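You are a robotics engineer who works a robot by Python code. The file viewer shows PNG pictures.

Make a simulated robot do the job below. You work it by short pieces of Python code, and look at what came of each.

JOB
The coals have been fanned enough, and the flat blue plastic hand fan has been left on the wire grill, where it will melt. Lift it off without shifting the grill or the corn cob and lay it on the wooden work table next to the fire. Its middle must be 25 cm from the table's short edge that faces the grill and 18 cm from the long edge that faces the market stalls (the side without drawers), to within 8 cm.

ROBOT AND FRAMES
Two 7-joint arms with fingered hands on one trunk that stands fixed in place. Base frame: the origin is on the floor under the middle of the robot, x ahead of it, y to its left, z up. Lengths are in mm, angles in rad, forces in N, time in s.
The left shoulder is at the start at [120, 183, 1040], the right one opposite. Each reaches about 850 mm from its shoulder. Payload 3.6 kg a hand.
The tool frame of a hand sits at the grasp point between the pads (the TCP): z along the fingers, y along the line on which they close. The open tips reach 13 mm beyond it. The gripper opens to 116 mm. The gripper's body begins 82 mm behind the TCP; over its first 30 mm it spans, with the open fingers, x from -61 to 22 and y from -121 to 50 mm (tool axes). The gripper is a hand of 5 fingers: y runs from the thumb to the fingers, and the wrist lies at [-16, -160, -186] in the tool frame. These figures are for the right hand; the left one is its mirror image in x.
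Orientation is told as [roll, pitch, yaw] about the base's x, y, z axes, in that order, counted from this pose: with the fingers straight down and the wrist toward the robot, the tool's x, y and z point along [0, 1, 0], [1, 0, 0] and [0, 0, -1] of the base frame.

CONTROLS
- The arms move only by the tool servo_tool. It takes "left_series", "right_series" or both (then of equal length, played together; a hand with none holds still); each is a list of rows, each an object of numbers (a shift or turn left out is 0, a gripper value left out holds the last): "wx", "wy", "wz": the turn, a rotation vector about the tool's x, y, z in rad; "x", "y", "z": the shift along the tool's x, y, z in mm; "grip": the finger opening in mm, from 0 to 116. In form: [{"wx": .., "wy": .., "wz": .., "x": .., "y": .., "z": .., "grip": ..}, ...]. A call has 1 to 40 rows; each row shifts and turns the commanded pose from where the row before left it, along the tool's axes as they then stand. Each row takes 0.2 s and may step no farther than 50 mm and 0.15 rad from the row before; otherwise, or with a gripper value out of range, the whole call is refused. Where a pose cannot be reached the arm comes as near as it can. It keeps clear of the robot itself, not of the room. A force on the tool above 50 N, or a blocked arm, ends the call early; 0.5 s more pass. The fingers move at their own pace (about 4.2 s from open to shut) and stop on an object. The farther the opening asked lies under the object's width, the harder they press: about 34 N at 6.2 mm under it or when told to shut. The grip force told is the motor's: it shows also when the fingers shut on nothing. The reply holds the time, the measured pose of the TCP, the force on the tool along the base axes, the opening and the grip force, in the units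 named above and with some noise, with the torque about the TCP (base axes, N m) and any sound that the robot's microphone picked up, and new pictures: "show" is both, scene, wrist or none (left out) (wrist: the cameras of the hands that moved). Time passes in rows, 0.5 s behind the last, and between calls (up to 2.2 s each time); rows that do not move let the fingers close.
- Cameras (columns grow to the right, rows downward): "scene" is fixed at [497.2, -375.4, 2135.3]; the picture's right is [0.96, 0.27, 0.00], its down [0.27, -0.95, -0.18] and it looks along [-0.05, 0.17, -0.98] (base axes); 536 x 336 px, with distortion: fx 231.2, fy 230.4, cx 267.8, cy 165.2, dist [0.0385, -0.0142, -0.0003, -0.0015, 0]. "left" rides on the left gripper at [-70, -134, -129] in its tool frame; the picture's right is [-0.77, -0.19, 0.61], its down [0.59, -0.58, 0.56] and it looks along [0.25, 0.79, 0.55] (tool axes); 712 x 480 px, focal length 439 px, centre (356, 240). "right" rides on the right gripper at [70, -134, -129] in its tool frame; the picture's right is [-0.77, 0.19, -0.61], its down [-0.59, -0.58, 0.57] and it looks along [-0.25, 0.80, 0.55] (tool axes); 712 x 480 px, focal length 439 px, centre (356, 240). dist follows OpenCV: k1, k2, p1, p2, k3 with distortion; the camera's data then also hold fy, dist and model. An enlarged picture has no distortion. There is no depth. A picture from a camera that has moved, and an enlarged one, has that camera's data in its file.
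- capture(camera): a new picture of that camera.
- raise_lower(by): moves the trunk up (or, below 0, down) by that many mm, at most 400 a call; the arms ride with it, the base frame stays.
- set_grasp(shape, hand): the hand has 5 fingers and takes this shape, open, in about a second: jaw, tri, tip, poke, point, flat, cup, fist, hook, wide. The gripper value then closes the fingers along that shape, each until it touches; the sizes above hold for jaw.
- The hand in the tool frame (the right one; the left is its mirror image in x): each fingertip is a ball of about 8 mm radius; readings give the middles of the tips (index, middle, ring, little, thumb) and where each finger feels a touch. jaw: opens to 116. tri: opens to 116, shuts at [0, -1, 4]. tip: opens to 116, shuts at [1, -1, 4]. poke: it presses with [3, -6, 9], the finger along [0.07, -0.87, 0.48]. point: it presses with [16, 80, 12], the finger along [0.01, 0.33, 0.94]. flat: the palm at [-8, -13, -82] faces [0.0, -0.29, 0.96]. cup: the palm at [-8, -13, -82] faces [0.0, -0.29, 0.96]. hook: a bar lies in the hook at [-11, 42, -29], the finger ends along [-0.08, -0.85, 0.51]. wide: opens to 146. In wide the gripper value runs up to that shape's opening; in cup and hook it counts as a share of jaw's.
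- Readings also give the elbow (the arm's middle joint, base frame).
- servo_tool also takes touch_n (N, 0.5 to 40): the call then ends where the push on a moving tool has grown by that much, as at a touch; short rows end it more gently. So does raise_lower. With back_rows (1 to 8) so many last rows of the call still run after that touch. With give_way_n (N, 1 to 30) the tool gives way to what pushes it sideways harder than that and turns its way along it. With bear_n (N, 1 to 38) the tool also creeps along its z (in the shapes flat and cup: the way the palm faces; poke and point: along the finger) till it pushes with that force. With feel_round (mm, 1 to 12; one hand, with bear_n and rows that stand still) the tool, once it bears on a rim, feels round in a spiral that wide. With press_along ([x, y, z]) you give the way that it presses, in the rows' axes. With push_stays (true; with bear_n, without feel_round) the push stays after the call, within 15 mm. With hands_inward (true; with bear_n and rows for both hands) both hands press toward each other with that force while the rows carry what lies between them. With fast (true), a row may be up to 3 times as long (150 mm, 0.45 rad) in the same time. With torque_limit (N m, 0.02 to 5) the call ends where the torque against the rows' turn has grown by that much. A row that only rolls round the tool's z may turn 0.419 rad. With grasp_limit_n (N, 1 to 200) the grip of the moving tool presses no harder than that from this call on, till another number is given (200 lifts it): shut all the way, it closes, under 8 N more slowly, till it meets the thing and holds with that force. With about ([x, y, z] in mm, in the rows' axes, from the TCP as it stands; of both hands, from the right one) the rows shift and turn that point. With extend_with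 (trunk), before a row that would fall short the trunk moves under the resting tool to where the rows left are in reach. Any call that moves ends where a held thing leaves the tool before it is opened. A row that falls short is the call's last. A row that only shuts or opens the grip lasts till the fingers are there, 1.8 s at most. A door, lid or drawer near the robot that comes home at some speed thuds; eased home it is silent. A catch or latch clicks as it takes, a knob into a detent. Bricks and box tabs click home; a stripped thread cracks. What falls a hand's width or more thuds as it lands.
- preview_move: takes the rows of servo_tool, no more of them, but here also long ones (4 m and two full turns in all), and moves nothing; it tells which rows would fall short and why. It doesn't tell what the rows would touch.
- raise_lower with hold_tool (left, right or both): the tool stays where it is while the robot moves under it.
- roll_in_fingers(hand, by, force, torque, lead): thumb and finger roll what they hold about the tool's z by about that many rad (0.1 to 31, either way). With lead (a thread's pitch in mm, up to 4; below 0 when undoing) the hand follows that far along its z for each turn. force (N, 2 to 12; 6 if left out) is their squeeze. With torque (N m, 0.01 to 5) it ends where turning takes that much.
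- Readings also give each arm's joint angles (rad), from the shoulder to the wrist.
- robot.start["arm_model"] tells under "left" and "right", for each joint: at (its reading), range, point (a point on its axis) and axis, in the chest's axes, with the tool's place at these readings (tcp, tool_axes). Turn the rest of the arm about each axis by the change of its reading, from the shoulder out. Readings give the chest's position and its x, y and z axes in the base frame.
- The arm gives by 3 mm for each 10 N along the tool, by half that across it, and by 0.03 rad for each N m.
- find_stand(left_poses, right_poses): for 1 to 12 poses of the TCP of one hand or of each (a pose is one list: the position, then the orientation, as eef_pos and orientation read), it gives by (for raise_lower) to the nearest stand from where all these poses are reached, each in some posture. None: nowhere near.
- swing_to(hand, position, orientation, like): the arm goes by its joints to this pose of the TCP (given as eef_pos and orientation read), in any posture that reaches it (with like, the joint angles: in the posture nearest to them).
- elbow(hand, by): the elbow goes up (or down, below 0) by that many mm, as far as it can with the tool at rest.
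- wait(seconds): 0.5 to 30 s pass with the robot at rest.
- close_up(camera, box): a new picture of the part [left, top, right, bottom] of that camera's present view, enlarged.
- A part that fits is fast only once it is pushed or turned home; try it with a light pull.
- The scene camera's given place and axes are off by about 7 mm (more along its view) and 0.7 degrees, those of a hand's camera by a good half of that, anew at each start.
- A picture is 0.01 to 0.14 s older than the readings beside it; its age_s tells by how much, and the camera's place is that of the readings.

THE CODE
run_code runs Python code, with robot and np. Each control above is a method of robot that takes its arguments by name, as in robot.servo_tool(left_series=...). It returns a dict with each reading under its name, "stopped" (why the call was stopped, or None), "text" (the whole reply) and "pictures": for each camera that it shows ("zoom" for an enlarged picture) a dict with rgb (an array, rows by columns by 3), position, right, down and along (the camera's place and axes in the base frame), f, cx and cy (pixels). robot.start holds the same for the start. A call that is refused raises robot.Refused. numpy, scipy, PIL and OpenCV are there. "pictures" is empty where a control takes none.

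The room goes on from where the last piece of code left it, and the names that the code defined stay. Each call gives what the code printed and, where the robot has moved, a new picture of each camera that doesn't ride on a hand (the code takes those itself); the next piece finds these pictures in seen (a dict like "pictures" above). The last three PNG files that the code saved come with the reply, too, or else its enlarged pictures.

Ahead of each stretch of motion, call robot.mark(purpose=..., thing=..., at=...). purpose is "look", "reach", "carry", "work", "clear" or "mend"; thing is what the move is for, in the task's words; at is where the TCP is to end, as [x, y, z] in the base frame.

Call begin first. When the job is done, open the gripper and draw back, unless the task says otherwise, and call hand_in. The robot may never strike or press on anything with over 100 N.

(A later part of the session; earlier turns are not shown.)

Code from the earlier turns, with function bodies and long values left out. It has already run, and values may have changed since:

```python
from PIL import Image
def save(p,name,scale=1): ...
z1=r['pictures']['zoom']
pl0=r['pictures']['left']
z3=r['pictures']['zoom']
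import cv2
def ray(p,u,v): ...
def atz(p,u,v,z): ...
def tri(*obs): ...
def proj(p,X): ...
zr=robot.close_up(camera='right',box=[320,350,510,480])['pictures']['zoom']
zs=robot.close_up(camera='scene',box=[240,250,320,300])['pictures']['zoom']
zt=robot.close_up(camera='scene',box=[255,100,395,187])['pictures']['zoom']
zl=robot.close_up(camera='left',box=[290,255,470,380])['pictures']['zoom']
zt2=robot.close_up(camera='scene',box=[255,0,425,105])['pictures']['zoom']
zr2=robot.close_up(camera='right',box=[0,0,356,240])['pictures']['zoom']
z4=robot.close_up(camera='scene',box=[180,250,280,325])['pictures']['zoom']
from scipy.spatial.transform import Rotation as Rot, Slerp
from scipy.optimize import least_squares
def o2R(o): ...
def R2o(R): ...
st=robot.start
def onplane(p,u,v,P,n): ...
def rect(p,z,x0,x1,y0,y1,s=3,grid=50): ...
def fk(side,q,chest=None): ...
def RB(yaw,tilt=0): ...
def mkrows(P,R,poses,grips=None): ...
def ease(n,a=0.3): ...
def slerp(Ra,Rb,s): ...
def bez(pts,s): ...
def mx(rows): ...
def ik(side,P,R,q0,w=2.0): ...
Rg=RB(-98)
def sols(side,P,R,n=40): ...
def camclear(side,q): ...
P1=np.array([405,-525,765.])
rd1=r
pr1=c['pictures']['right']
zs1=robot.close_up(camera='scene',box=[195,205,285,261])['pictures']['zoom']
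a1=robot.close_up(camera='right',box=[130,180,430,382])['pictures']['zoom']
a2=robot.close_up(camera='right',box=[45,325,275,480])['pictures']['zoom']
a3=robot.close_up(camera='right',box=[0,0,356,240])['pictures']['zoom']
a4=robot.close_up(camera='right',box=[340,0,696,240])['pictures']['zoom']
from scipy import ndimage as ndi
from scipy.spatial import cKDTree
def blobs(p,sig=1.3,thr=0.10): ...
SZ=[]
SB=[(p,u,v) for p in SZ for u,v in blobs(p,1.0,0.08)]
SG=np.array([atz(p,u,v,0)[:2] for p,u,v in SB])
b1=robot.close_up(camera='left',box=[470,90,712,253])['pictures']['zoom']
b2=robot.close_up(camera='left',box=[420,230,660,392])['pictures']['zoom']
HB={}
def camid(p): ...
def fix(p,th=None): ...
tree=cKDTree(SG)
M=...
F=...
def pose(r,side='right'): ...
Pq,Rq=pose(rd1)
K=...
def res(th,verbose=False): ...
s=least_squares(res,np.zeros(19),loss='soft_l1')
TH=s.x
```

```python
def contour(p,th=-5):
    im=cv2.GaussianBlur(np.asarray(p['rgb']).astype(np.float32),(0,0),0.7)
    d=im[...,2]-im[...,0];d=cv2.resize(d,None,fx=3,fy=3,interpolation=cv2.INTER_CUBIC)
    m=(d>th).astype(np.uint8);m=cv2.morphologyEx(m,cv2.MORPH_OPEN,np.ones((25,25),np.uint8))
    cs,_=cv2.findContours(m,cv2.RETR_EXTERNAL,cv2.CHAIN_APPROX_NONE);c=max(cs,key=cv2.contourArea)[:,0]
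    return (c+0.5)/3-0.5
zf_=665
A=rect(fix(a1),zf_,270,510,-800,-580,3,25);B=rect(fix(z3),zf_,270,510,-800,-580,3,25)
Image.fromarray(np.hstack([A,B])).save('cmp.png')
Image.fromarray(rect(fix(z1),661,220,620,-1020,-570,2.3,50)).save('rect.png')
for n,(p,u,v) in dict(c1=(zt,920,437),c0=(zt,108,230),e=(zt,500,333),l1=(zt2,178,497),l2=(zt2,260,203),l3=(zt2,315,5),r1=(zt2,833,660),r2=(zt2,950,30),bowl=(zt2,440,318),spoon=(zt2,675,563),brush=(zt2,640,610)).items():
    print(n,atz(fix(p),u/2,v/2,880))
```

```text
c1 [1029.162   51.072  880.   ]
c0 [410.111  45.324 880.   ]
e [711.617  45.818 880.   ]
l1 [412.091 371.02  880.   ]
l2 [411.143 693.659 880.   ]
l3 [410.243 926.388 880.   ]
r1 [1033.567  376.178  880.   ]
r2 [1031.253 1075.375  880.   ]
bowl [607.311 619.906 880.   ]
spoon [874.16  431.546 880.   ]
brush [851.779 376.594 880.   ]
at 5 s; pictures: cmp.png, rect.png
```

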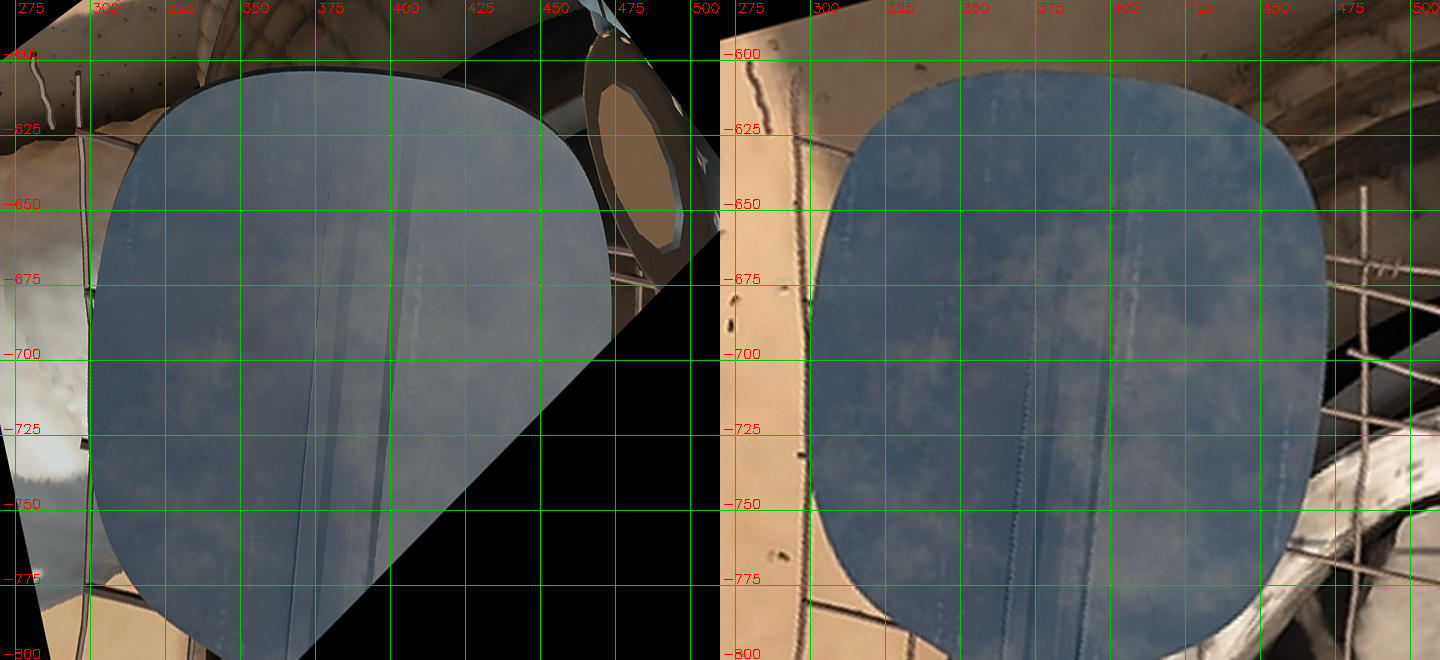

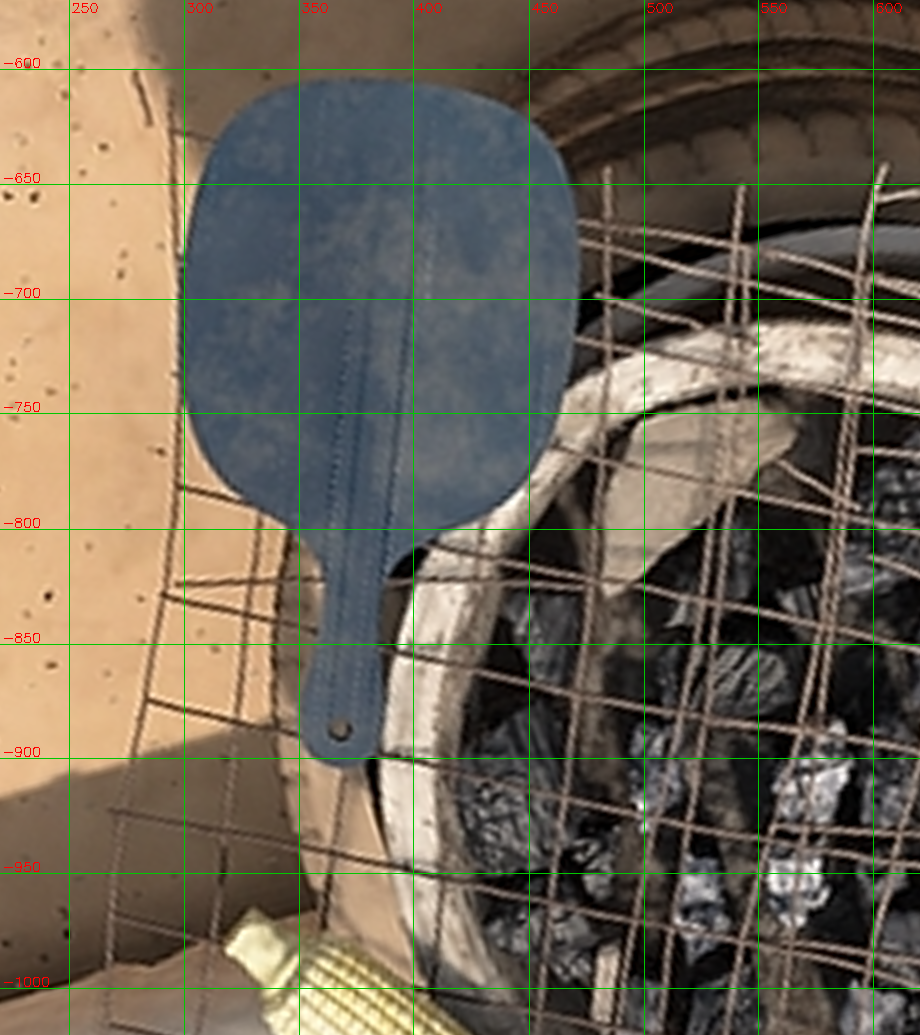

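```python
G=np.array([412,-614.5,665.5]);dg=Rg[:,2]
cur=(P1.copy(),Rg.copy())
poses=[(bez([P1,[416,-535,690],G-65*dg,G-40*dg,G],s),Rg) for s in ease(15,0.35)]
for P,_ in poses: print(P)
rows2=mkrows(*cur,poses,36);print(mx(rows2))
print(robot.preview_move(right_series=rows2)['text'])
Mt=np.array([591,296,880.])
for yaw in (30,45,60):
    e=np.array([np.cos(np.radians(yaw)),np.sin(np.radians(yaw)),0]);T=Mt-130*e
    ext=poses+[(G+[0,5,60],Rg),(np.array([440,-560,820.]),RB(-90)),(np.array([540,-420,940.]),RB(-60)),(np.array([600,-150,1000.]),RB(-10)),(np.array([550,90,1000.]),RB(yaw-15,5)),(T+[0,0,70],RB(yaw,14)),(T+35*e+[0,0,65],RB(yaw,35))]
    print(yaw,robot.preview_move(right_series=mkrows(*cur,ext))['text'])
```

```text
[ 405.579 -525.537  761.064]
[ 407.19  -527.166  750.202]
[ 409.492 -529.925  734.891]
[ 412.011 -533.834  718.234]
[ 414.28  -538.826  702.956]
[ 415.979 -544.671  690.697]
[ 417.045 -551.33   681.462]
[ 417.498 -558.885  674.819]
[ 417.372 -567.419  670.338]
[ 416.712 -577.015  667.591]
[ 415.613 -587.475  666.174]
[ 414.315 -597.746  665.641]
[ 413.121 -606.498  665.514]
[ 412.294 -612.409  665.5  ]
[ 412.  -614.5  665.5]
(np.float64(17.293814193727243), np.float64(0.0))
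every row is in reach
right fingertips at the last pose, as now bent (base frame): [[401.0, -618.0, 600.0], [421.0, -621.0, 600.0], [444.0, -568.0, 692.0], [457.0, -561.0, 695.0], [411.0, -618.0, 733.0]]
30 right hand would fall short: row 20, 21, 22 (row 20: the arm would meet the other arm; short by 13.0 mm and 0.017 rad; the last pose is in reach with the trunk moved by 50.0 mm; with extend_with the robot looks for a place from which the rows are in reach)
right fingertips at the last pose, as now bent (base frame): [[484.0, 223.0, 888.0], [474.0, 240.0, 888.0], [473.0, 257.0, 996.0], [463.0, 265.0, 1003.0], [545.0, 269.0, 998.0]]
45 right hand would fall short: row 21, 22 (row 21: the arm would meet the other arm; short by 65.0 mm and 0.157 rad; the last pose is in reach with the trunk moved by 50.0 mm; with extend_with the robot looks for a place from which the rows are in reach)
right fingertips at the last pose, as now bent (base frame): [[507.0, 198.0, 888.0], [493.0, 212.0, 888.0], [487.0, 228.0, 996.0], [475.0, 233.0, 1003.0], [553.0, 258.0, 998.0]]
60 right hand would fall short: row 22 (row 22: the arm would meet the other arm; short by 25.0 mm and 0.262 rad; another posture of the arm reaches the last pose; with extend_with the robot looks for a place from which the rows are in reach)
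right fingertips at the last pose, as now bent (base frame): [[535.0, 180.0, 888.0], [518.0, 190.0, 888.0], [508.0, 203.0, 996.0], [496.0, 205.0, 1003.0], [564.0, 250.0, 998.0]]
at 5 s; pictures: scene
```

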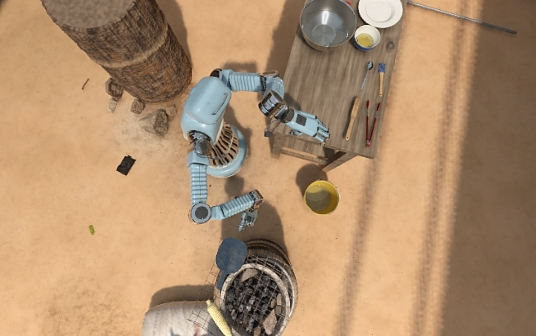

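```python
robot.mark(purpose='reach',thing='blue hand fan',at=G.tolist())
r=robot.servo_tool(right_series=rows2,show='wrist');rd2=r
def brief(r,sides=('right',)):
    print('stopped',r['stopped'],'t',r['clock'])
    for l in r['text'].split('\n'):
        if not l.startswith(('left_','right_','trunk','chest axes','clock')) or l.startswith(tuple(sides)): print(l)
brief(r);cur=(G.copy(),Rg.copy())
pr2=r['pictures']['right'];save(pr2,'r2.png',1.5)
zs2=robot.close_up(camera='scene',box=[190,222,285,281])['pictures']['zoom'];save(zs2,'zs2.png',2)
```

```text
stopped None t 8.6
right_eef_pos: [413.1, -614.6, 664.5]
right_orientation: [-1.068, 1.565, 0.367]
right_contact_force: [0.8, -0.4, 0.5]
right_wrist_torque: [0.01, -0.03, 0.0]
right_width: 36.7
right_finger_force: 0.0
right_shape: tri
right_fingertips: [[9.9, 25.0, 4.0], [-9.3, 25.9, 5.0], [-25.0, -27.5, -51.3], [-37.3, -29.3, -60.4], [0.4, -26.7, 3.6]]
right_joint angles: [0.995, 1.527, -1.361, 1.621, 0.911, -1.342, -0.782]
right_elbow: [234.0, -481.3, 1006.9]
right joints allow a turn about the tool's z of: [2.618, -0.873]
chest position: [78.4, -1.0, 1018.9]
at 9 s; pictures: scene, r2.png, zs2.png
```

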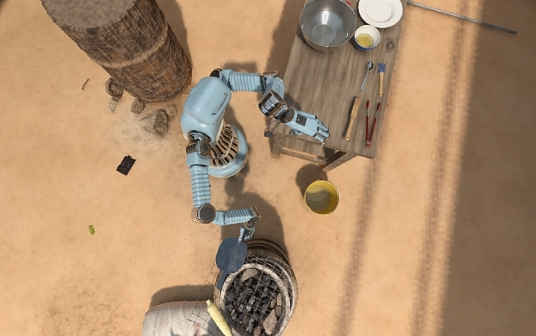

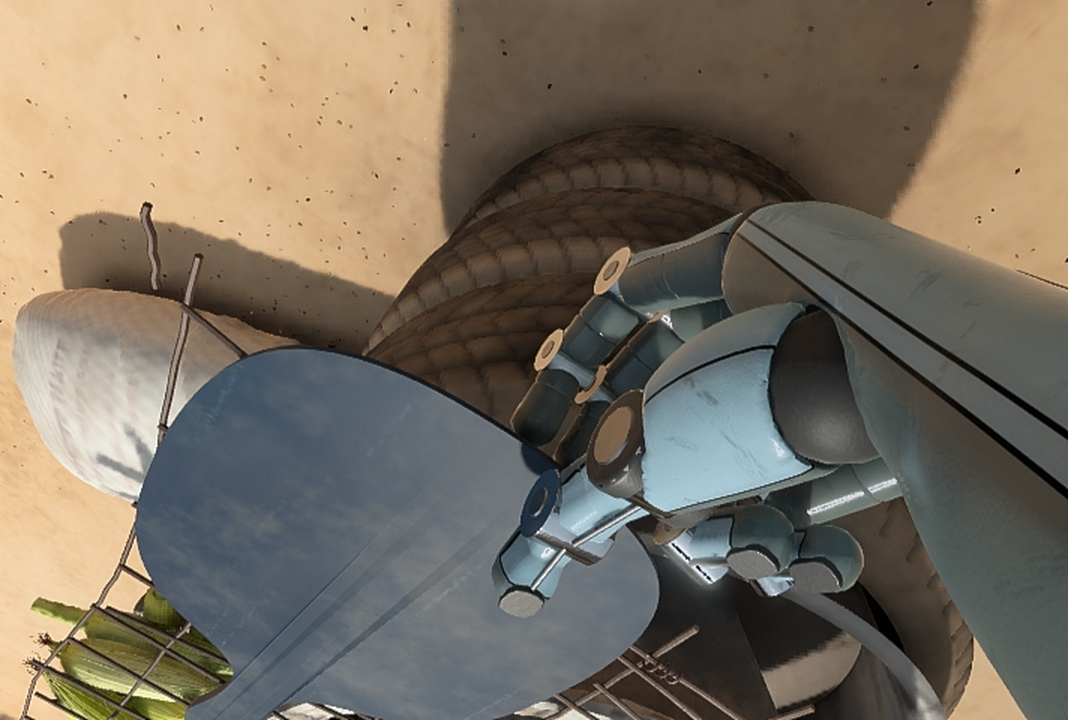

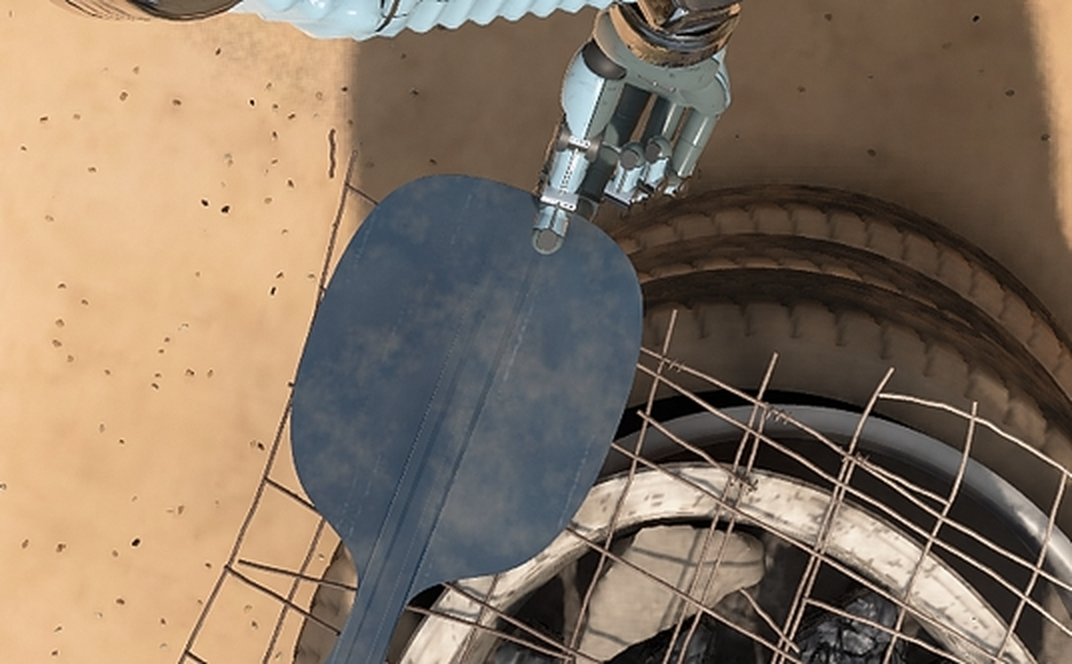

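```python
print(tri((fix(pr2),147/1.5,206/1.5),(fix(a1),247/2,31/2)))
print(tri((fix(pr2),185/1.5,308/1.5),(fix(a1),289/2,205/2)),tri((fix(pr2),185/1.5,308/1.5),(fix(z3),371/2,75/2)))
print(tri((fix(pr2),696/1.5,629/1.5),(fix(z3),706/2,203/2)))
A=rect(fix(pr2),665,270,510,-760,-560,3,25);B=rect(fix(zs2),665,270,510,-760,-560,3,25)
Pq,Rq=pose(rd2)
for im in (A,B):
    for t in ([9.9,0,4],[-9.3,0,5],[0.4,0,3.6]):
        X=Pq+Rq@np.array(t);cv2.circle(im,(int((X[0]-270)*3),int((-560-X[1])*3)),24,(255,255,0),1)
Image.fromarray(np.hstack([A,B])).save('cmp.png')
```

```text
(array([ 280.476, -599.938,  662.922]), [0.0972787049648278, 0.09727870496487596])
(array([ 294.2  , -629.797,  658.977]), [0.17166377654217238, 0.17166377654223394]) (array([ 295.294, -627.179,  661.203]), [0.11876801497349421, 0.11876801497346749])
(array([ 485.547, -643.318,  660.729]), [0.5692687254537208, 0.569268725453803])
at 9 s; pictures: cmp.png
```

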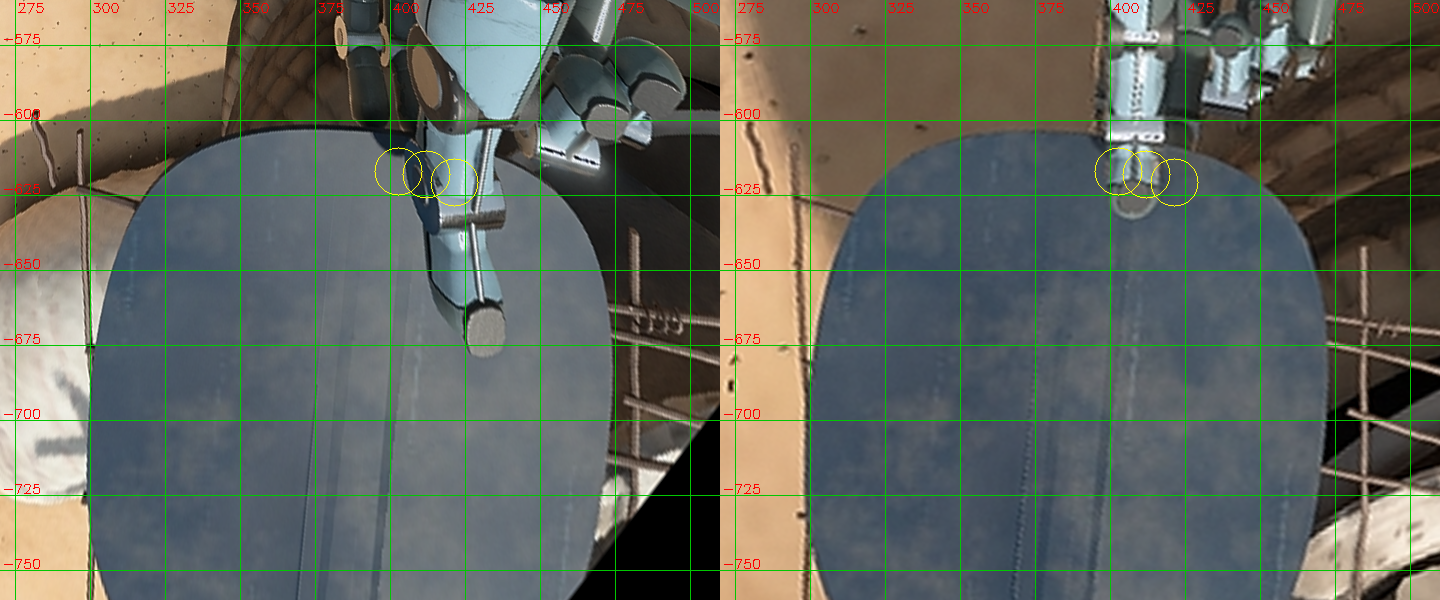

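```python
G2=G+np.array([-0.5,-0.5,1.5])
robot.mark(purpose='reach',thing='blue hand fan',at=G2.tolist())
rows=mkrows(*cur,[(G2,Rg)],0)+[dict(grip=0)]
r=robot.servo_tool(right_series=rows,show='wrist');rd3=r;brief(r);cur=(G2.copy(),Rg.copy())
pr3=r['pictures']['right'];save(pr3,'r3.png',1.5)
zs3=robot.close_up(camera='scene',box=[190,222,285,281])['pictures']['zoom'];save(zs3,'zs3.png',2)
```

```text
stopped None t 9.5
right_eef_pos: [409.6, -614.9, 667.4]
right_orientation: [-1.096, 1.565, 0.336]
right_contact_force: [0.1, 0.5, -0.3]
right_wrist_torque: [0.01, 0.05, -0.01]
right_width: 18.1
right_finger_force: 0.1
right_shape: tri
right_fingertips: [[9.7, 13.8, 5.2], [-9.4, 14.6, 4.7], [-25.0, -27.5, -51.3], [-37.3, -29.3, -60.4], [0.0, -16.4, 4.0]]
right_joint angles: [0.995, 1.532, -1.36, 1.625, 0.913, -1.344, -0.784]
right_elbow: [229.6, -480.6, 1007.4]
right joints allow a turn about the tool's z of: [2.618, -0.873]
chest position: [78.4, -1.0, 1018.9]
at 10 s; pictures: scene, r3.png, zs3.png
```

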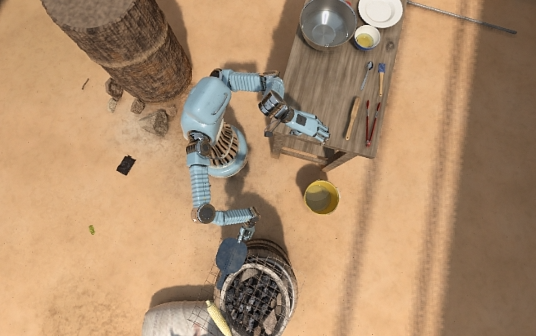

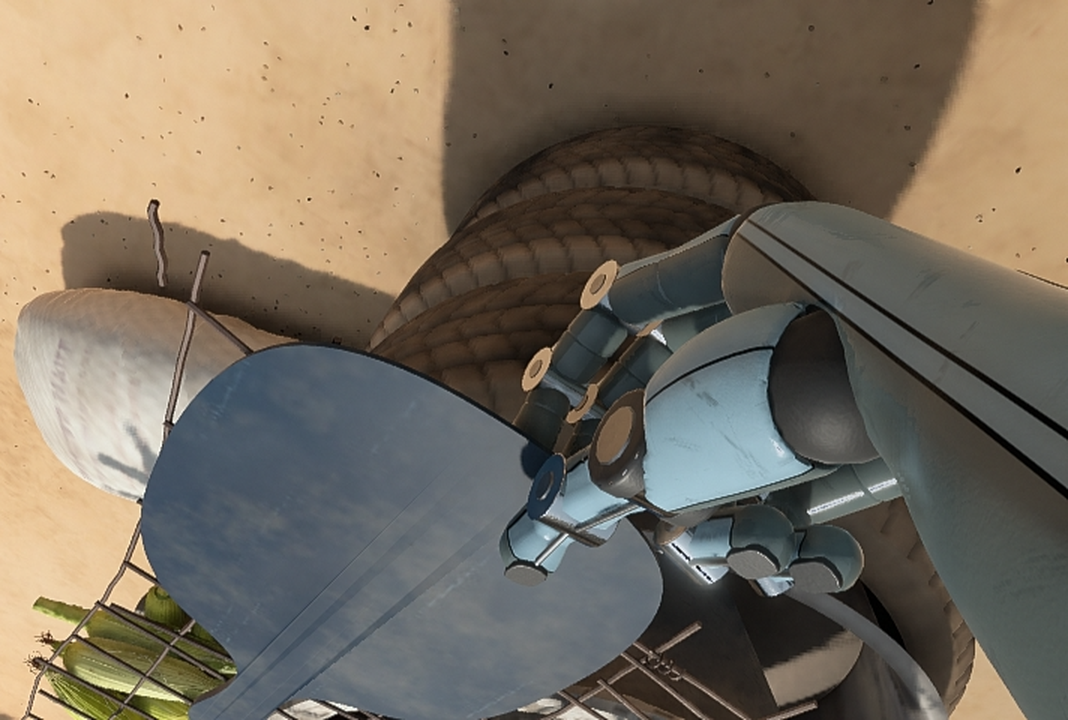

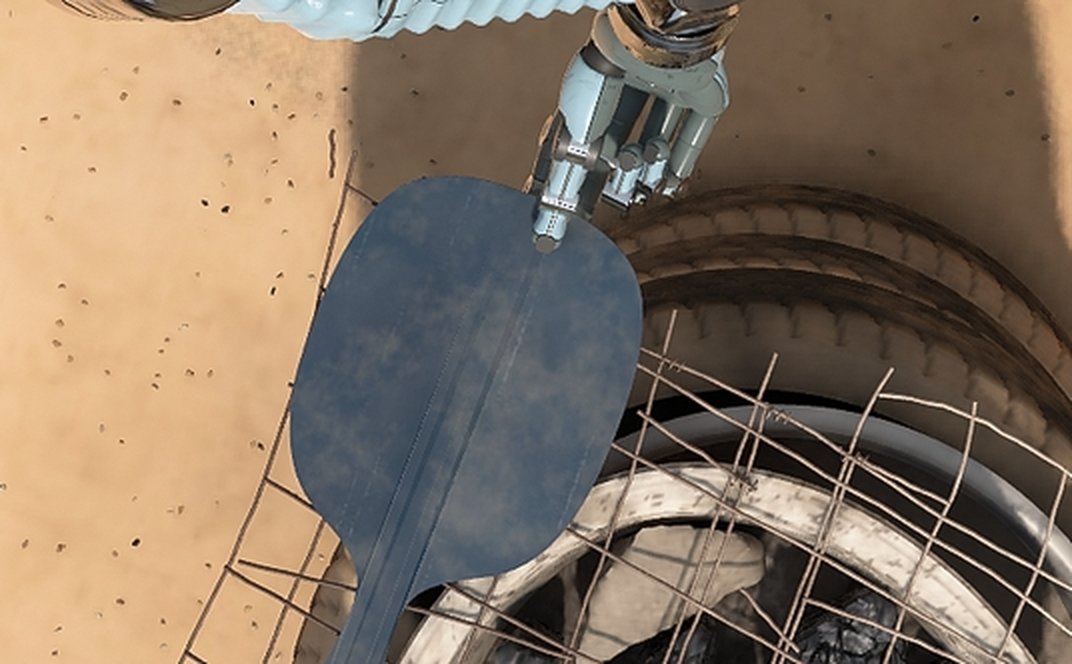

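```python
r=robot.wait(seconds=0.6);rd4=r;brief(r)
pr4=robot.capture(camera='right')['pictures']['right'];save(pr4,'r4.png',1.5)
zs4=robot.close_up(camera='scene',box=[180,216,320,336])['pictures']['zoom'];save(zs4,'zs4.png',2)
```

```text
stopped None t 10.7
right_eef_pos: [409.7, -614.8, 667.1]
right_orientation: [-0.838, 1.565, 0.595]
right_contact_force: [0.8, 0.0, 0.1]
right_mean force: [-0.1, 0.37, -0.6]
right_wrist_torque: [0.06, -0.03, 0.02]
right_width: 11.1
right_finger_force: 33.4
right_shape: tri
right_fingertips: [[7.8, 2.0, 3.6], [-10.8, 0.2, 2.7], [-24.5, -27.6, -57.7], [-37.5, -28.7, -65.5], [0.5, -10.5, 0.0]]
right_touch: [[7.6, -2.2, 3.6], [-10.6, -4.3, 1.5], -, -, [-0.5, -5.6, 0.6]]
right_joint angles: [0.995, 1.532, -1.36, 1.625, 0.913, -1.342, -0.784]
right_elbow: [229.6, -480.6, 1007.4]
chest position: [78.4, -1.1, 1018.9]
at 11 s; pictures: scene, r4.png, zs4.png
```

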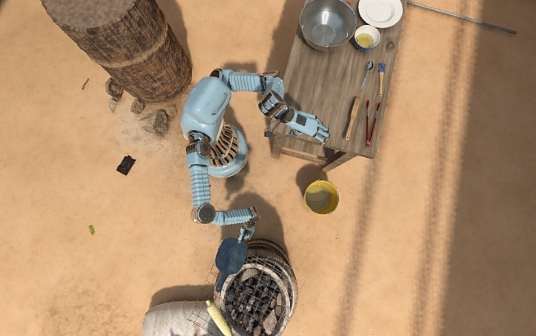

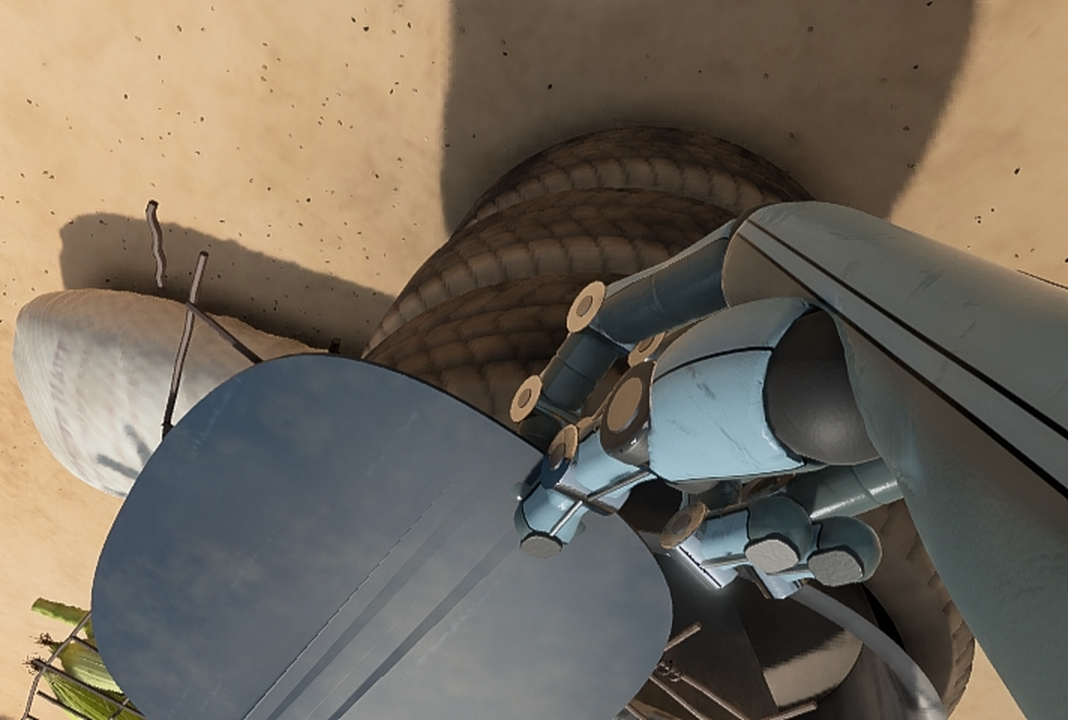

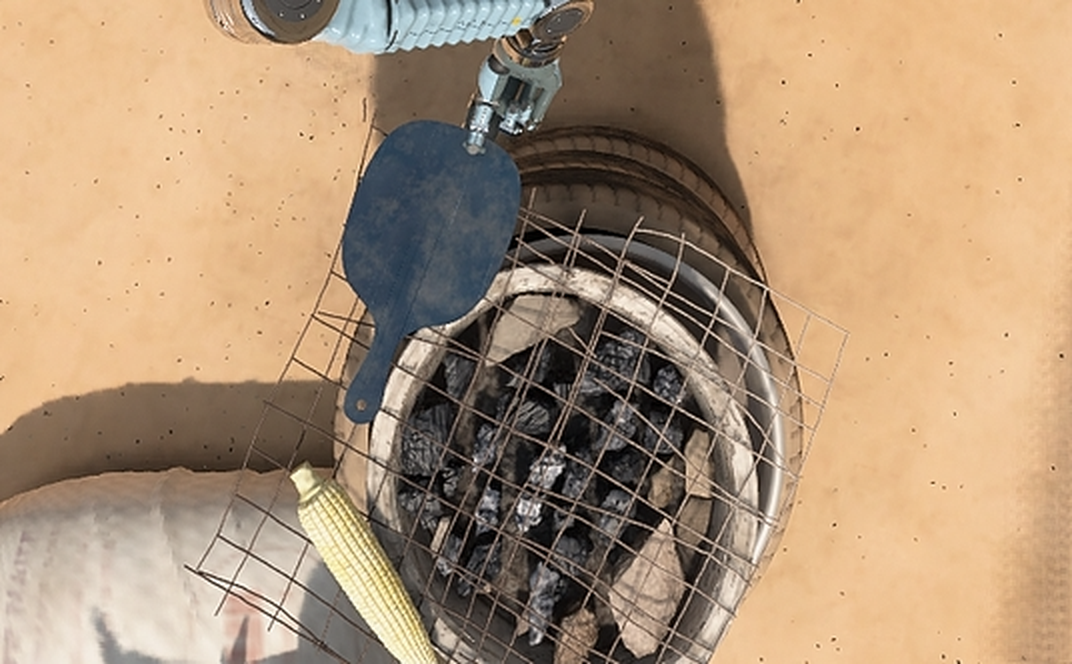

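```python
c=contour(z3,0)[::12];W=np.array([atz(fix(z3),u,v,665) for u,v in c])
tipp=np.array([391.5,-604,665.]);endp=np.array([368.5,-902,665.]);ex=(endp-tipp);print(np.linalg.norm(ex));ex/=np.linalg.norm(ex)
RF0=np.stack([ex,np.cross([0,0,1],ex),[0,0,1]],1);CF0=(tipp+endp)/2
OUT=(W-CF0)@RF0;print(OUT.min(0),OUT.max(0))
def fitfan(pics,C,R,draw=None):
    DT=[]
    for p in pics:
        im=cv2.GaussianBlur(np.asarray(p['rgb']).astype(np.float32),(0,0),0.7);m=(im[...,2]-im[...,0]>1)
        m=ndi.binary_opening(m,iterations=1);m=ndi.binary_fill_holes(m)
        DT.append(np.where(m,0.5-ndi.distance_transform_edt(m),ndi.distance_transform_edt(~m)-0.5))
    fx=[fix(p) for p in pics]
    def f(t):
        X=C+t[:3]+OUT@(R@Rot.from_rotvec(t[3:]/100).as_matrix()).T;o=[]
        for p,D in zip(fx,DT):
            uv=proj(p,X);ins=(uv[:,0]>1)&(uv[:,0]<D.shape[1]-2)&(uv[:,1]>1)&(uv[:,1]<D.shape[0]-2)
            o.append(np.where(ins,ndi.map_coordinates(D,[uv[:,1],uv[:,0]],order=1,mode='nearest'),0))
        return np.r_[np.concatenate(o),t*0.01]
    t=np.zeros(6)
    for fs in (8,3,1): t=least_squares(f,t,loss='cauchy',f_scale=fs).x
    Cn,Rn=C+t[:3],R@Rot.from_rotvec(t[3:]/100).as_matrix()
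    if draw:
        ims=[]
        for p in fx:
            im=np.asarray(p['rgb']).astype(np.uint8).copy()
            for u,v in proj(p,Cn+OUT@Rn.T): cv2.circle(im,(int(round(u)),int(round(v))),1,(255,255,0),-1)
            ims.append(cv2.resize(im,(int(im.shape[1]*480/im.shape[0]),480)))
        Image.fromarray(np.hstack(ims)).save(draw)
    return Cn,Rn
C,R=fitfan([pr4,zs4],CF0+[0,5,40],RF0@Rot.from_rotvec([0,-0.3,0]).as_matrix(),'fit.png')
Pq,Rq=pose(rd4);Ct,Rt=Rq.T@(C-Pq),Rq.T@R
print(C,R,Ct,Rt,'TCP in fan',R.T@(Pq-C),sep='\n')
```

```text
298.88626599427414
[-149.019  -84.675   -0.   ] [149.29   90.349   0.   ]
[ 382.673 -745.063  699.16 ]
[[-0.058  0.998 -0.015]
 [-0.976 -0.053  0.212]
 [ 0.211  0.027  0.977]]
[  8.739 -32.613 132.616]
[[-0.078 -0.996  0.04 ]
 [-0.214 -0.022 -0.977]
 [ 0.974 -0.085 -0.212]]
TCP in fan
[-135.428   19.211   -4.141]
at 11 s; pictures: fit.png
```

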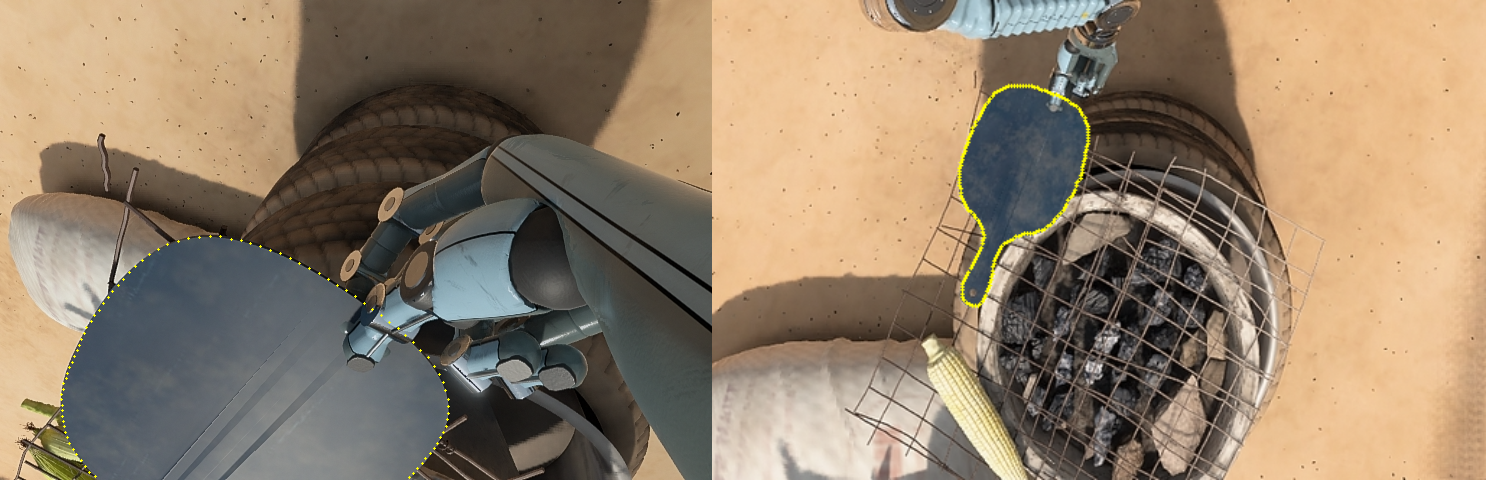

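```python
c=robot.capture(camera='right');pr5=c['pictures']['right']
zs5=robot.close_up(camera='scene',box=[180,216,320,336])['pictures']['zoom']
C5,R5=fitfan([pr5,zs5],C,R);print(C5,R5[:,0])
def jt(p,rd,u,v,x):
    P,R_=pose(rd);X=onplane(fix(p),u/1.5,v/1.5,P+R_[:,0]*x,R_[:,0]);return R_.T@(X-P)
for n,p,rd,dip,pip in [('116',pr1,rd1,(578,299),(636,249)),('36',pr2,rd2,(548,349),(612,270)),('18',pr3,rd3,(536,369),(598,284)),('shut',pr4,rd4,(526,398),(586,306))]:
    print(n,'dip',jt(p,rd,*dip,21),'pip',jt(p,rd,*pip,24))
# bowl rim
for z in (980,1010,1040): print([atz(fix(zt2),u/2,v/2,z).round() for u,v in ((283,130),(450,291),(641,140))])
```

```text
[ 382.628 -745.023  699.235] [-0.058 -0.976  0.211]
116 dip [ 21.     57.741 -23.953] pip [ 24.     42.965 -56.442]
36 dip [21.    46.075 -7.191] pip [ 24.     51.997 -41.515]
18 dip [21.    37.036 -6.28 ] pip [ 24.     49.618 -37.726]
shut dip [21.    22.211 -6.021] pip [ 24.     40.854 -33.887]
[array([420., 687., 980.]), array([601., 569., 980.]), array([735., 767., 980.])]
[array([ 422.,  659., 1010.]), array([ 599.,  545., 1010.]), array([ 729.,  737., 1010.])]
[array([ 424.,  632., 1040.]), array([ 596.,  520., 1040.]), array([ 723.,  707., 1040.])]
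at 11 s; pictures: 066_zoom.png
```

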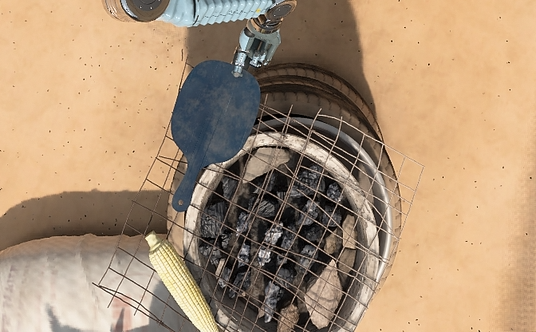

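```python
YAW=42
Rp=RB(YAW,23);Pp=np.array([591,296,0.])-Rp@Ct;Pp[2]=880+52
Cp=Pp+Rp@Ct;RFp=Rp@Rt;pin=Cp+RFp@np.array([107,0,3]);print(Pp,Cp,'pin',pin,'end',Cp+RFp@np.array([149,0,-2.3]))
RL=o2R([0,np.radians(15),np.radians(-35)]);tipL=np.array([0.3,66,5.1])
PLpin=pin+[0,0,8]-RL@tipL;PLh=PLpin+np.array([-15,15,110]);print(PLpin,PLh)
curL=pose(rd4,'left')
Ph=Pp+np.array([8,-28,52])
N=34;S=ease(N,0.25)
def sm(x): x=np.clip(x,0,1);return x*x*(3-2*x)
ctrl=[G2,G2+[0,10,170],[520,-500,980],[650,-230,1030],[560,50,1050],Ph]
def yawf(s): 
    x=np.clip((s-0.06)/0.94,0,1);return -98+(YAW+98)*(0.6*sm(x)+0.4*x**1.15)
posesR=[(bez(ctrl,s),RB(yawf(s),23*sm((s-0.08)/0.92))) for s in S]
SL=np.r_[ease(27,0.3),np.ones(N-27)]
posesL=[(bez([curL[0],[620,150,1230],[580,400,1170],PLh],s),slerp(curL[1],RL,s)) for s in SL]
rowsR=mkrows(*cur,posesR);rowsL=mkrows(*curL,posesL);print(mx(rowsR),mx(rowsL))
q=np.array(rd4['right_joint angles']);ql=np.array(rd4['left_joint angles'])
for i,((P,R_),(PL_,RL_)) in enumerate(zip(posesR,posesL)):
    q,e=ik('right',P,R_,q);ql,el=ik('left',PL_,RL_,ql)
    X=P+R_@Ct+OUT@(R_@Rt).T
    dmin=min(np.linalg.norm(X-(PL_+RL_@np.array(t)),axis=1).min() for t in st['left_fingertips'])
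    if i%2: print(P.round(),q.round(2),round(e),round(camclear('right',q)),'|',PL_.round(),ql.round(2),round(el),round(dmin),round(X[:,2].min()))
print(fk('left',ql)[2][3:].round(),fk('right',q)[2][3:].round())
dd=np.array([np.cos(np.radians(YAW)),np.sin(np.radians(YAW)),0])
exR=[(Pp,Rp),(Pp+28*dd+[0,0,6],RB(YAW,40)),(Pp-10*dd+[0,0,6],RB(YAW,40))];exL=[(PLpin,RL)]*3
print(robot.preview_move(right_series=mkrows(*cur,posesR+exR),left_series=mkrows(*curL,posesL+exL))['text'])
ql2,_=ik('left',PLpin,RL,ql);print(fk('left',ql2)[2][3:].round(),'camL',PLpin+RL@[-70,-134,-129],'thumbL',PLpin+RL@[0,-67,4])
P_,R_=exR[1];print('R thumb',P_+R_@[0,-56,4],'wrist',P_+R_@[-16,-160,-186],'cam',P_+R_@[70,-134,-129])
```

```text
[484.965 212.285 932.   ] [591.    296.    910.203] pin [663.833 372.65  893.525] end [691.351 402.117 880.621]
[612.521 408.213 923.534] [ 597.521  423.213 1033.534]
(np.float64(41.176294797539086), np.float64(0.12500279543969814)) (np.float64(30.49174456549853), np.float64(0.03127453555647795))
[ 412. -614.  678.] [ 1.01  1.55 -1.35  1.64  0.92 -1.36 -0.8 ] 0 84 | [ 597.  -48. 1227.] [ 2.29  0.49 -0.62  1.15  0.89 -2.01  0.86] 0 785 679
[ 414. -610.  709.] [ 1.05  1.6  -1.33  1.7   0.96 -1.42 -0.82] 0 80 | [ 600.  -15. 1227.] [ 2.25  0.58 -0.61  1.21  0.95 -2.01  0.81] 0 787 710
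[ 423. -598.  755.] [ 1.11  1.67 -1.29  1.79  0.99 -1.49 -0.88] 0 74 | [ 603.   35. 1224.] [ 2.19  0.7  -0.57  1.28  1.02 -2.01  0.72] 0 788 755
[ 440. -574.  806.] [ 1.19  1.74 -1.24  1.91  1.03 -1.56 -0.97] 0 65 | [ 604.   94. 1218.] [ 2.12  0.83 -0.51  1.32  1.09 -2.01  0.6 ] 0 779 806
[ 463. -537.  854.] [ 1.29  1.77 -1.17  2.02  1.08 -1.62 -1.09] 0 56 | [ 603.  154. 1208.] [ 2.04  0.95 -0.44  1.34  1.16 -2.    0.46] 0 757 854
[ 488. -490.  896.] [ 1.39  1.76 -1.09  2.1   1.15 -1.67 -1.23] 0 49 | [ 601.  211. 1195.] [ 1.96  1.06 -0.38  1.32  1.23 -1.99  0.3 ] 0 727 897
[ 514. -432.  932.] [ 1.49  1.71 -1.02  2.14  1.24 -1.72 -1.37] 0 44 | [ 598.  265. 1178.] [ 1.88  1.15 -0.33  1.28  1.28 -1.97  0.14] 0 687 933
[ 536. -365.  962.] [ 1.6   1.61 -0.96  2.15  1.33 -1.76 -1.5 ] 0 44 | [ 596.  312. 1157.] [ 1.8   1.22 -0.29  1.22  1.33 -1.96 -0.02] 0 638 963
[ 554. -290.  986.] [ 1.7   1.47 -0.92  2.13  1.42 -1.79 -1.62] 0 48 | [ 594.  353. 1132.] [ 1.72  1.28 -0.26  1.15  1.37 -1.94 -0.18] 0 579 987
[ 565. -211. 1003.] [ 1.79  1.32 -0.9   2.08  1.5  -1.81 -1.73] 0 54 | [ 593.  386. 1104.] [ 1.64  1.31 -0.24  1.08  1.4  -1.92 -0.33] 0 510 998
[ 567. -130. 1014.] [ 1.87  1.14 -0.9   2.    1.55 -1.8  -1.84] 0 61 | [ 594.  408. 1074.] [ 1.57  1.33 -0.23  1.03  1.42 -1.9  -0.45] 0 425 997
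[ 562.  -49. 1019.] [ 1.93  0.97 -0.91  1.92  1.59 -1.79 -1.94] 0 69 | [ 596.  419. 1050.] [ 1.51  1.33 -0.22  1.    1.44 -1.89 -0.53] 0 333 990
[ 548.   29. 1018.] [ 1.98  0.8  -0.93  1.83  1.6  -1.76 -2.04] 0 76 | [ 597.  423. 1035.] [ 1.48  1.32 -0.21  1.    1.45 -1.87 -0.56] 0 236 980
[ 529.   97. 1010.] [ 2.02  0.64 -0.95  1.75  1.6  -1.73 -2.12] 0 81 | [ 598.  423. 1034.] [ 1.47  1.32 -0.21  1.    1.45 -1.87 -0.57] 0 153 965
[510. 147. 999.] [ 2.04  0.52 -0.97  1.69  1.58 -1.7  -2.16] 0 85 | [ 598.  423. 1034.] [ 1.47  1.32 -0.21  1.    1.45 -1.87 -0.57] 0 102 950
[497. 175. 988.] [ 2.05  0.45 -0.99  1.67  1.57 -1.67 -2.17] 0 87 | [ 598.  423. 1034.] [ 1.47  1.32 -0.21  1.    1.45 -1.87 -0.57] 0 78 939
[493. 184. 984.] [ 2.05  0.43 -1.    1.66  1.56 -1.66 -2.18] 0 87 | [ 598.  423. 1034.] [ 1.47  1.32 -0.21  1.    1.45 -1.87 -0.57] 0 75 935
[[ 308.  435. 1068.]
 [ 379.  473. 1120.]
 [ 520.  498. 1255.]
 [ 544.  480. 1209.]] [[ 422. -152. 1118.]
 [ 435.  -62. 1151.]
 [ 401.  123. 1204.]
 [ 414.  135. 1152.]]
every row is in reach
left fingertips at the last pose, as now bent (base frame): [[658.0, 366.0, 902.0], [669.0, 382.0, 902.0], [681.0, 396.0, 907.0], [694.0, 406.0, 926.0], [558.0, 447.0, 937.0]]
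right fingertips at the last pose, as now bent (base frame): [[485.0, 201.0, 934.0], [472.0, 215.0, 936.0], [442.0, 207.0, 996.0], [430.0, 212.0, 1002.0], [483.0, 210.0, 946.0]]
[[ 287.  451.  998.]
 [ 370.  479. 1039.]
 [ 535.  483. 1145.]
 [ 559.  465. 1099.]] camL [ 493.694  405.962 1082.82 ] thumbL [558.659 445.927 937.011]
R thumb [534.8   257.157 978.327] wrist [ 465.61   216.387 1180.126] cam [ 543.184  170.511 1123.57 ]
at 11 s; pictures: scene
```

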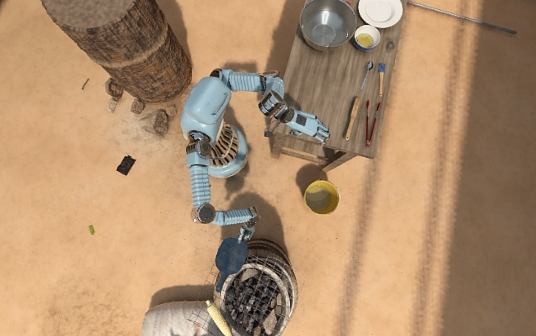

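```python
def build(ctrl):
    poses=[(bez(ctrl,s),RB(yawf(s),23*sm((s-0.08)/0.92))) for s in S]
    q=np.array(rd4['right_joint angles']);cc=[];tc=[]
    for P,R_ in poses:
        q,e=ik('right',P,R_,q);cc.append(camclear('right',q))
        X=np.vstack([P+R_@Ct+OUT@(R_@Rt).T,P+R_@[0,58,-33]]);m=X[:,1]>-20
        if m.any(): tc.append(round(X[m,2].min()))
    return poses,min(cc),tc,q
for ctrl in ([G2,G2+[0,0,150],[600,-560,900],[720,-230,1020],[580,50,1050],Ph],[G2,G2+[0,0,140],[620,-590,880],[750,-230,1020],[570,50,1050],Ph]):
    posesR,cc,tc,q=build(ctrl);rowsR=mkrows(*cur,posesR);print(cc,tc,q,mx(rowsR))
print(np.array([P for P,_ in posesR[::3]]).round())
print(robot.preview_move(right_series=mkrows(*cur,posesR+exR),left_series=mkrows(*curL,posesL+exL))['text'])
```

```text
56.03795560424871 [998, 981, 978, 971, 970, 964, 957, 950, 944, 939, 936, 935] [ 2.064  0.435 -1.009  1.661  1.572 -1.65  -2.177] (np.float64(44.02207826309217), np.float64(0.12500279543969814))
59.987855899848775 [996, 979, 977, 970, 969, 963, 957, 950, 944, 939, 936, 935] [ 2.068  0.437 -1.015  1.661  1.577 -1.645 -2.177] (np.float64(45.36096697934935), np.float64(0.12500279543969814))
[[ 412. -615.  669.]
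 [ 417. -614.  701.]
 [ 445. -603.  756.]
 [ 498. -565.  815.]
 [ 554. -495.  870.]
 [ 599. -396.  920.]
 [ 622. -275.  963.]
 [ 618. -144.  995.]
 [ 588.  -15. 1011.]
 [ 542.   96. 1008.]
 [ 505.  163.  993.]
 [ 493.  184.  984.]]
every row is in reach
left fingertips at the last pose, as now bent (base frame): [[658.0, 366.0, 902.0], [669.0, 382.0, 902.0], [681.0, 396.0, 907.0], [694.0, 406.0, 926.0], [558.0, 447.0, 937.0]]
right fingertips at the last pose, as now bent (base frame): [[484.0, 201.0, 934.0], [471.0, 215.0, 936.0], [441.0, 207.0, 996.0], [430.0, 212.0, 1002.0], [482.0, 210.0, 946.0]]
at 11 s; pictures: scene
```

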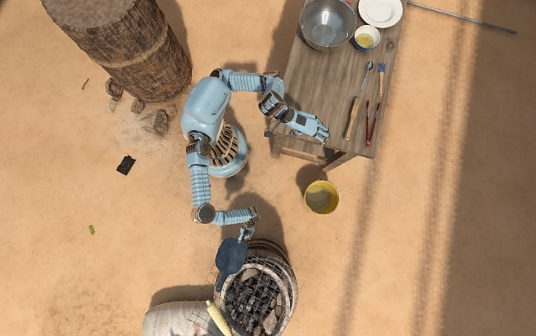

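```python
robot.mark(purpose='carry',thing='blue hand fan',at=Pp.tolist())
r=robot.servo_tool(right_series=rowsR,left_series=rowsL,show='wrist');rd6=r;brief(r,('right','left'))
pr6=r['pictures']['right'];pl6=r['pictures']['left'];pl6['cam']=2;save(pr6,'r6.png',1.5);save(pl6,'l6.png',1.5)
zs6=robot.close_up(camera='scene',box=[240,50,400,165])['pictures']['zoom'];save(zs6,'zs6.png',2)
if r['stopped'] is None: cur=posesR[-1];curL=posesL[-1]
```

```text
stopped None t 18.4
left_eef_pos: [597.1, 425.4, 1032.8]
left_orientation: [-0.001, 0.258, -0.607]
left_contact_force: [-1.2, 0.3, -0.6]
left_wrist_torque: [0.02, -0.02, -0.02]
left_width: 116.0
left_finger_force: 0.1
left_shape: jaw
left_fingertips: [[-9.3, 65.6, 5.1], [10.0, 66.6, 5.1], [28.1, 65.7, -0.1], [43.8, 65.7, -20.1], [0.2, -66.6, 3.4]]
left_joint angles: [1.609, 1.487, -0.67, 1.012, 1.777, -1.681, -0.571]
left_elbow: [279.2, 448.5, 1102.0]
right_eef_pos: [492.6, 184.2, 985.3]
right_orientation: [-0.006, 1.17, -2.417]
right_contact_force: [0.4, -0.4, 0.1]
right_wrist_torque: [-0.03, 0.05, -0.01]
right_width: 7.9
right_finger_force: 34.3
right_shape: tri
right_fingertips: [[9.9, -0.1, 4.8], [-10.1, -0.6, 2.9], [-25.9, -24.7, -65.9], [-37.6, -25.6, -71.8], [0.6, -10.7, 1.0]]
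right_touch: [[9.8, -4.3, 3.4], [-9.6, -4.5, 2.5], -, -, [1.0, -6.0, 1.0]]
right_joint angles: [2.073, 0.442, -1.016, 1.663, 1.583, -1.642, -2.171]
right_elbow: [420.1, -156.3, 1125.0]
left joints allow a turn about the tool's z of: [0.175, -2.618]
right joints allow a turn about the tool's z of: [2.967, -1.396]
chest position: [77.9, 0.7, 1018.1]
at 18 s; pictures: scene, r6.png, l6.png, zs6.png
```

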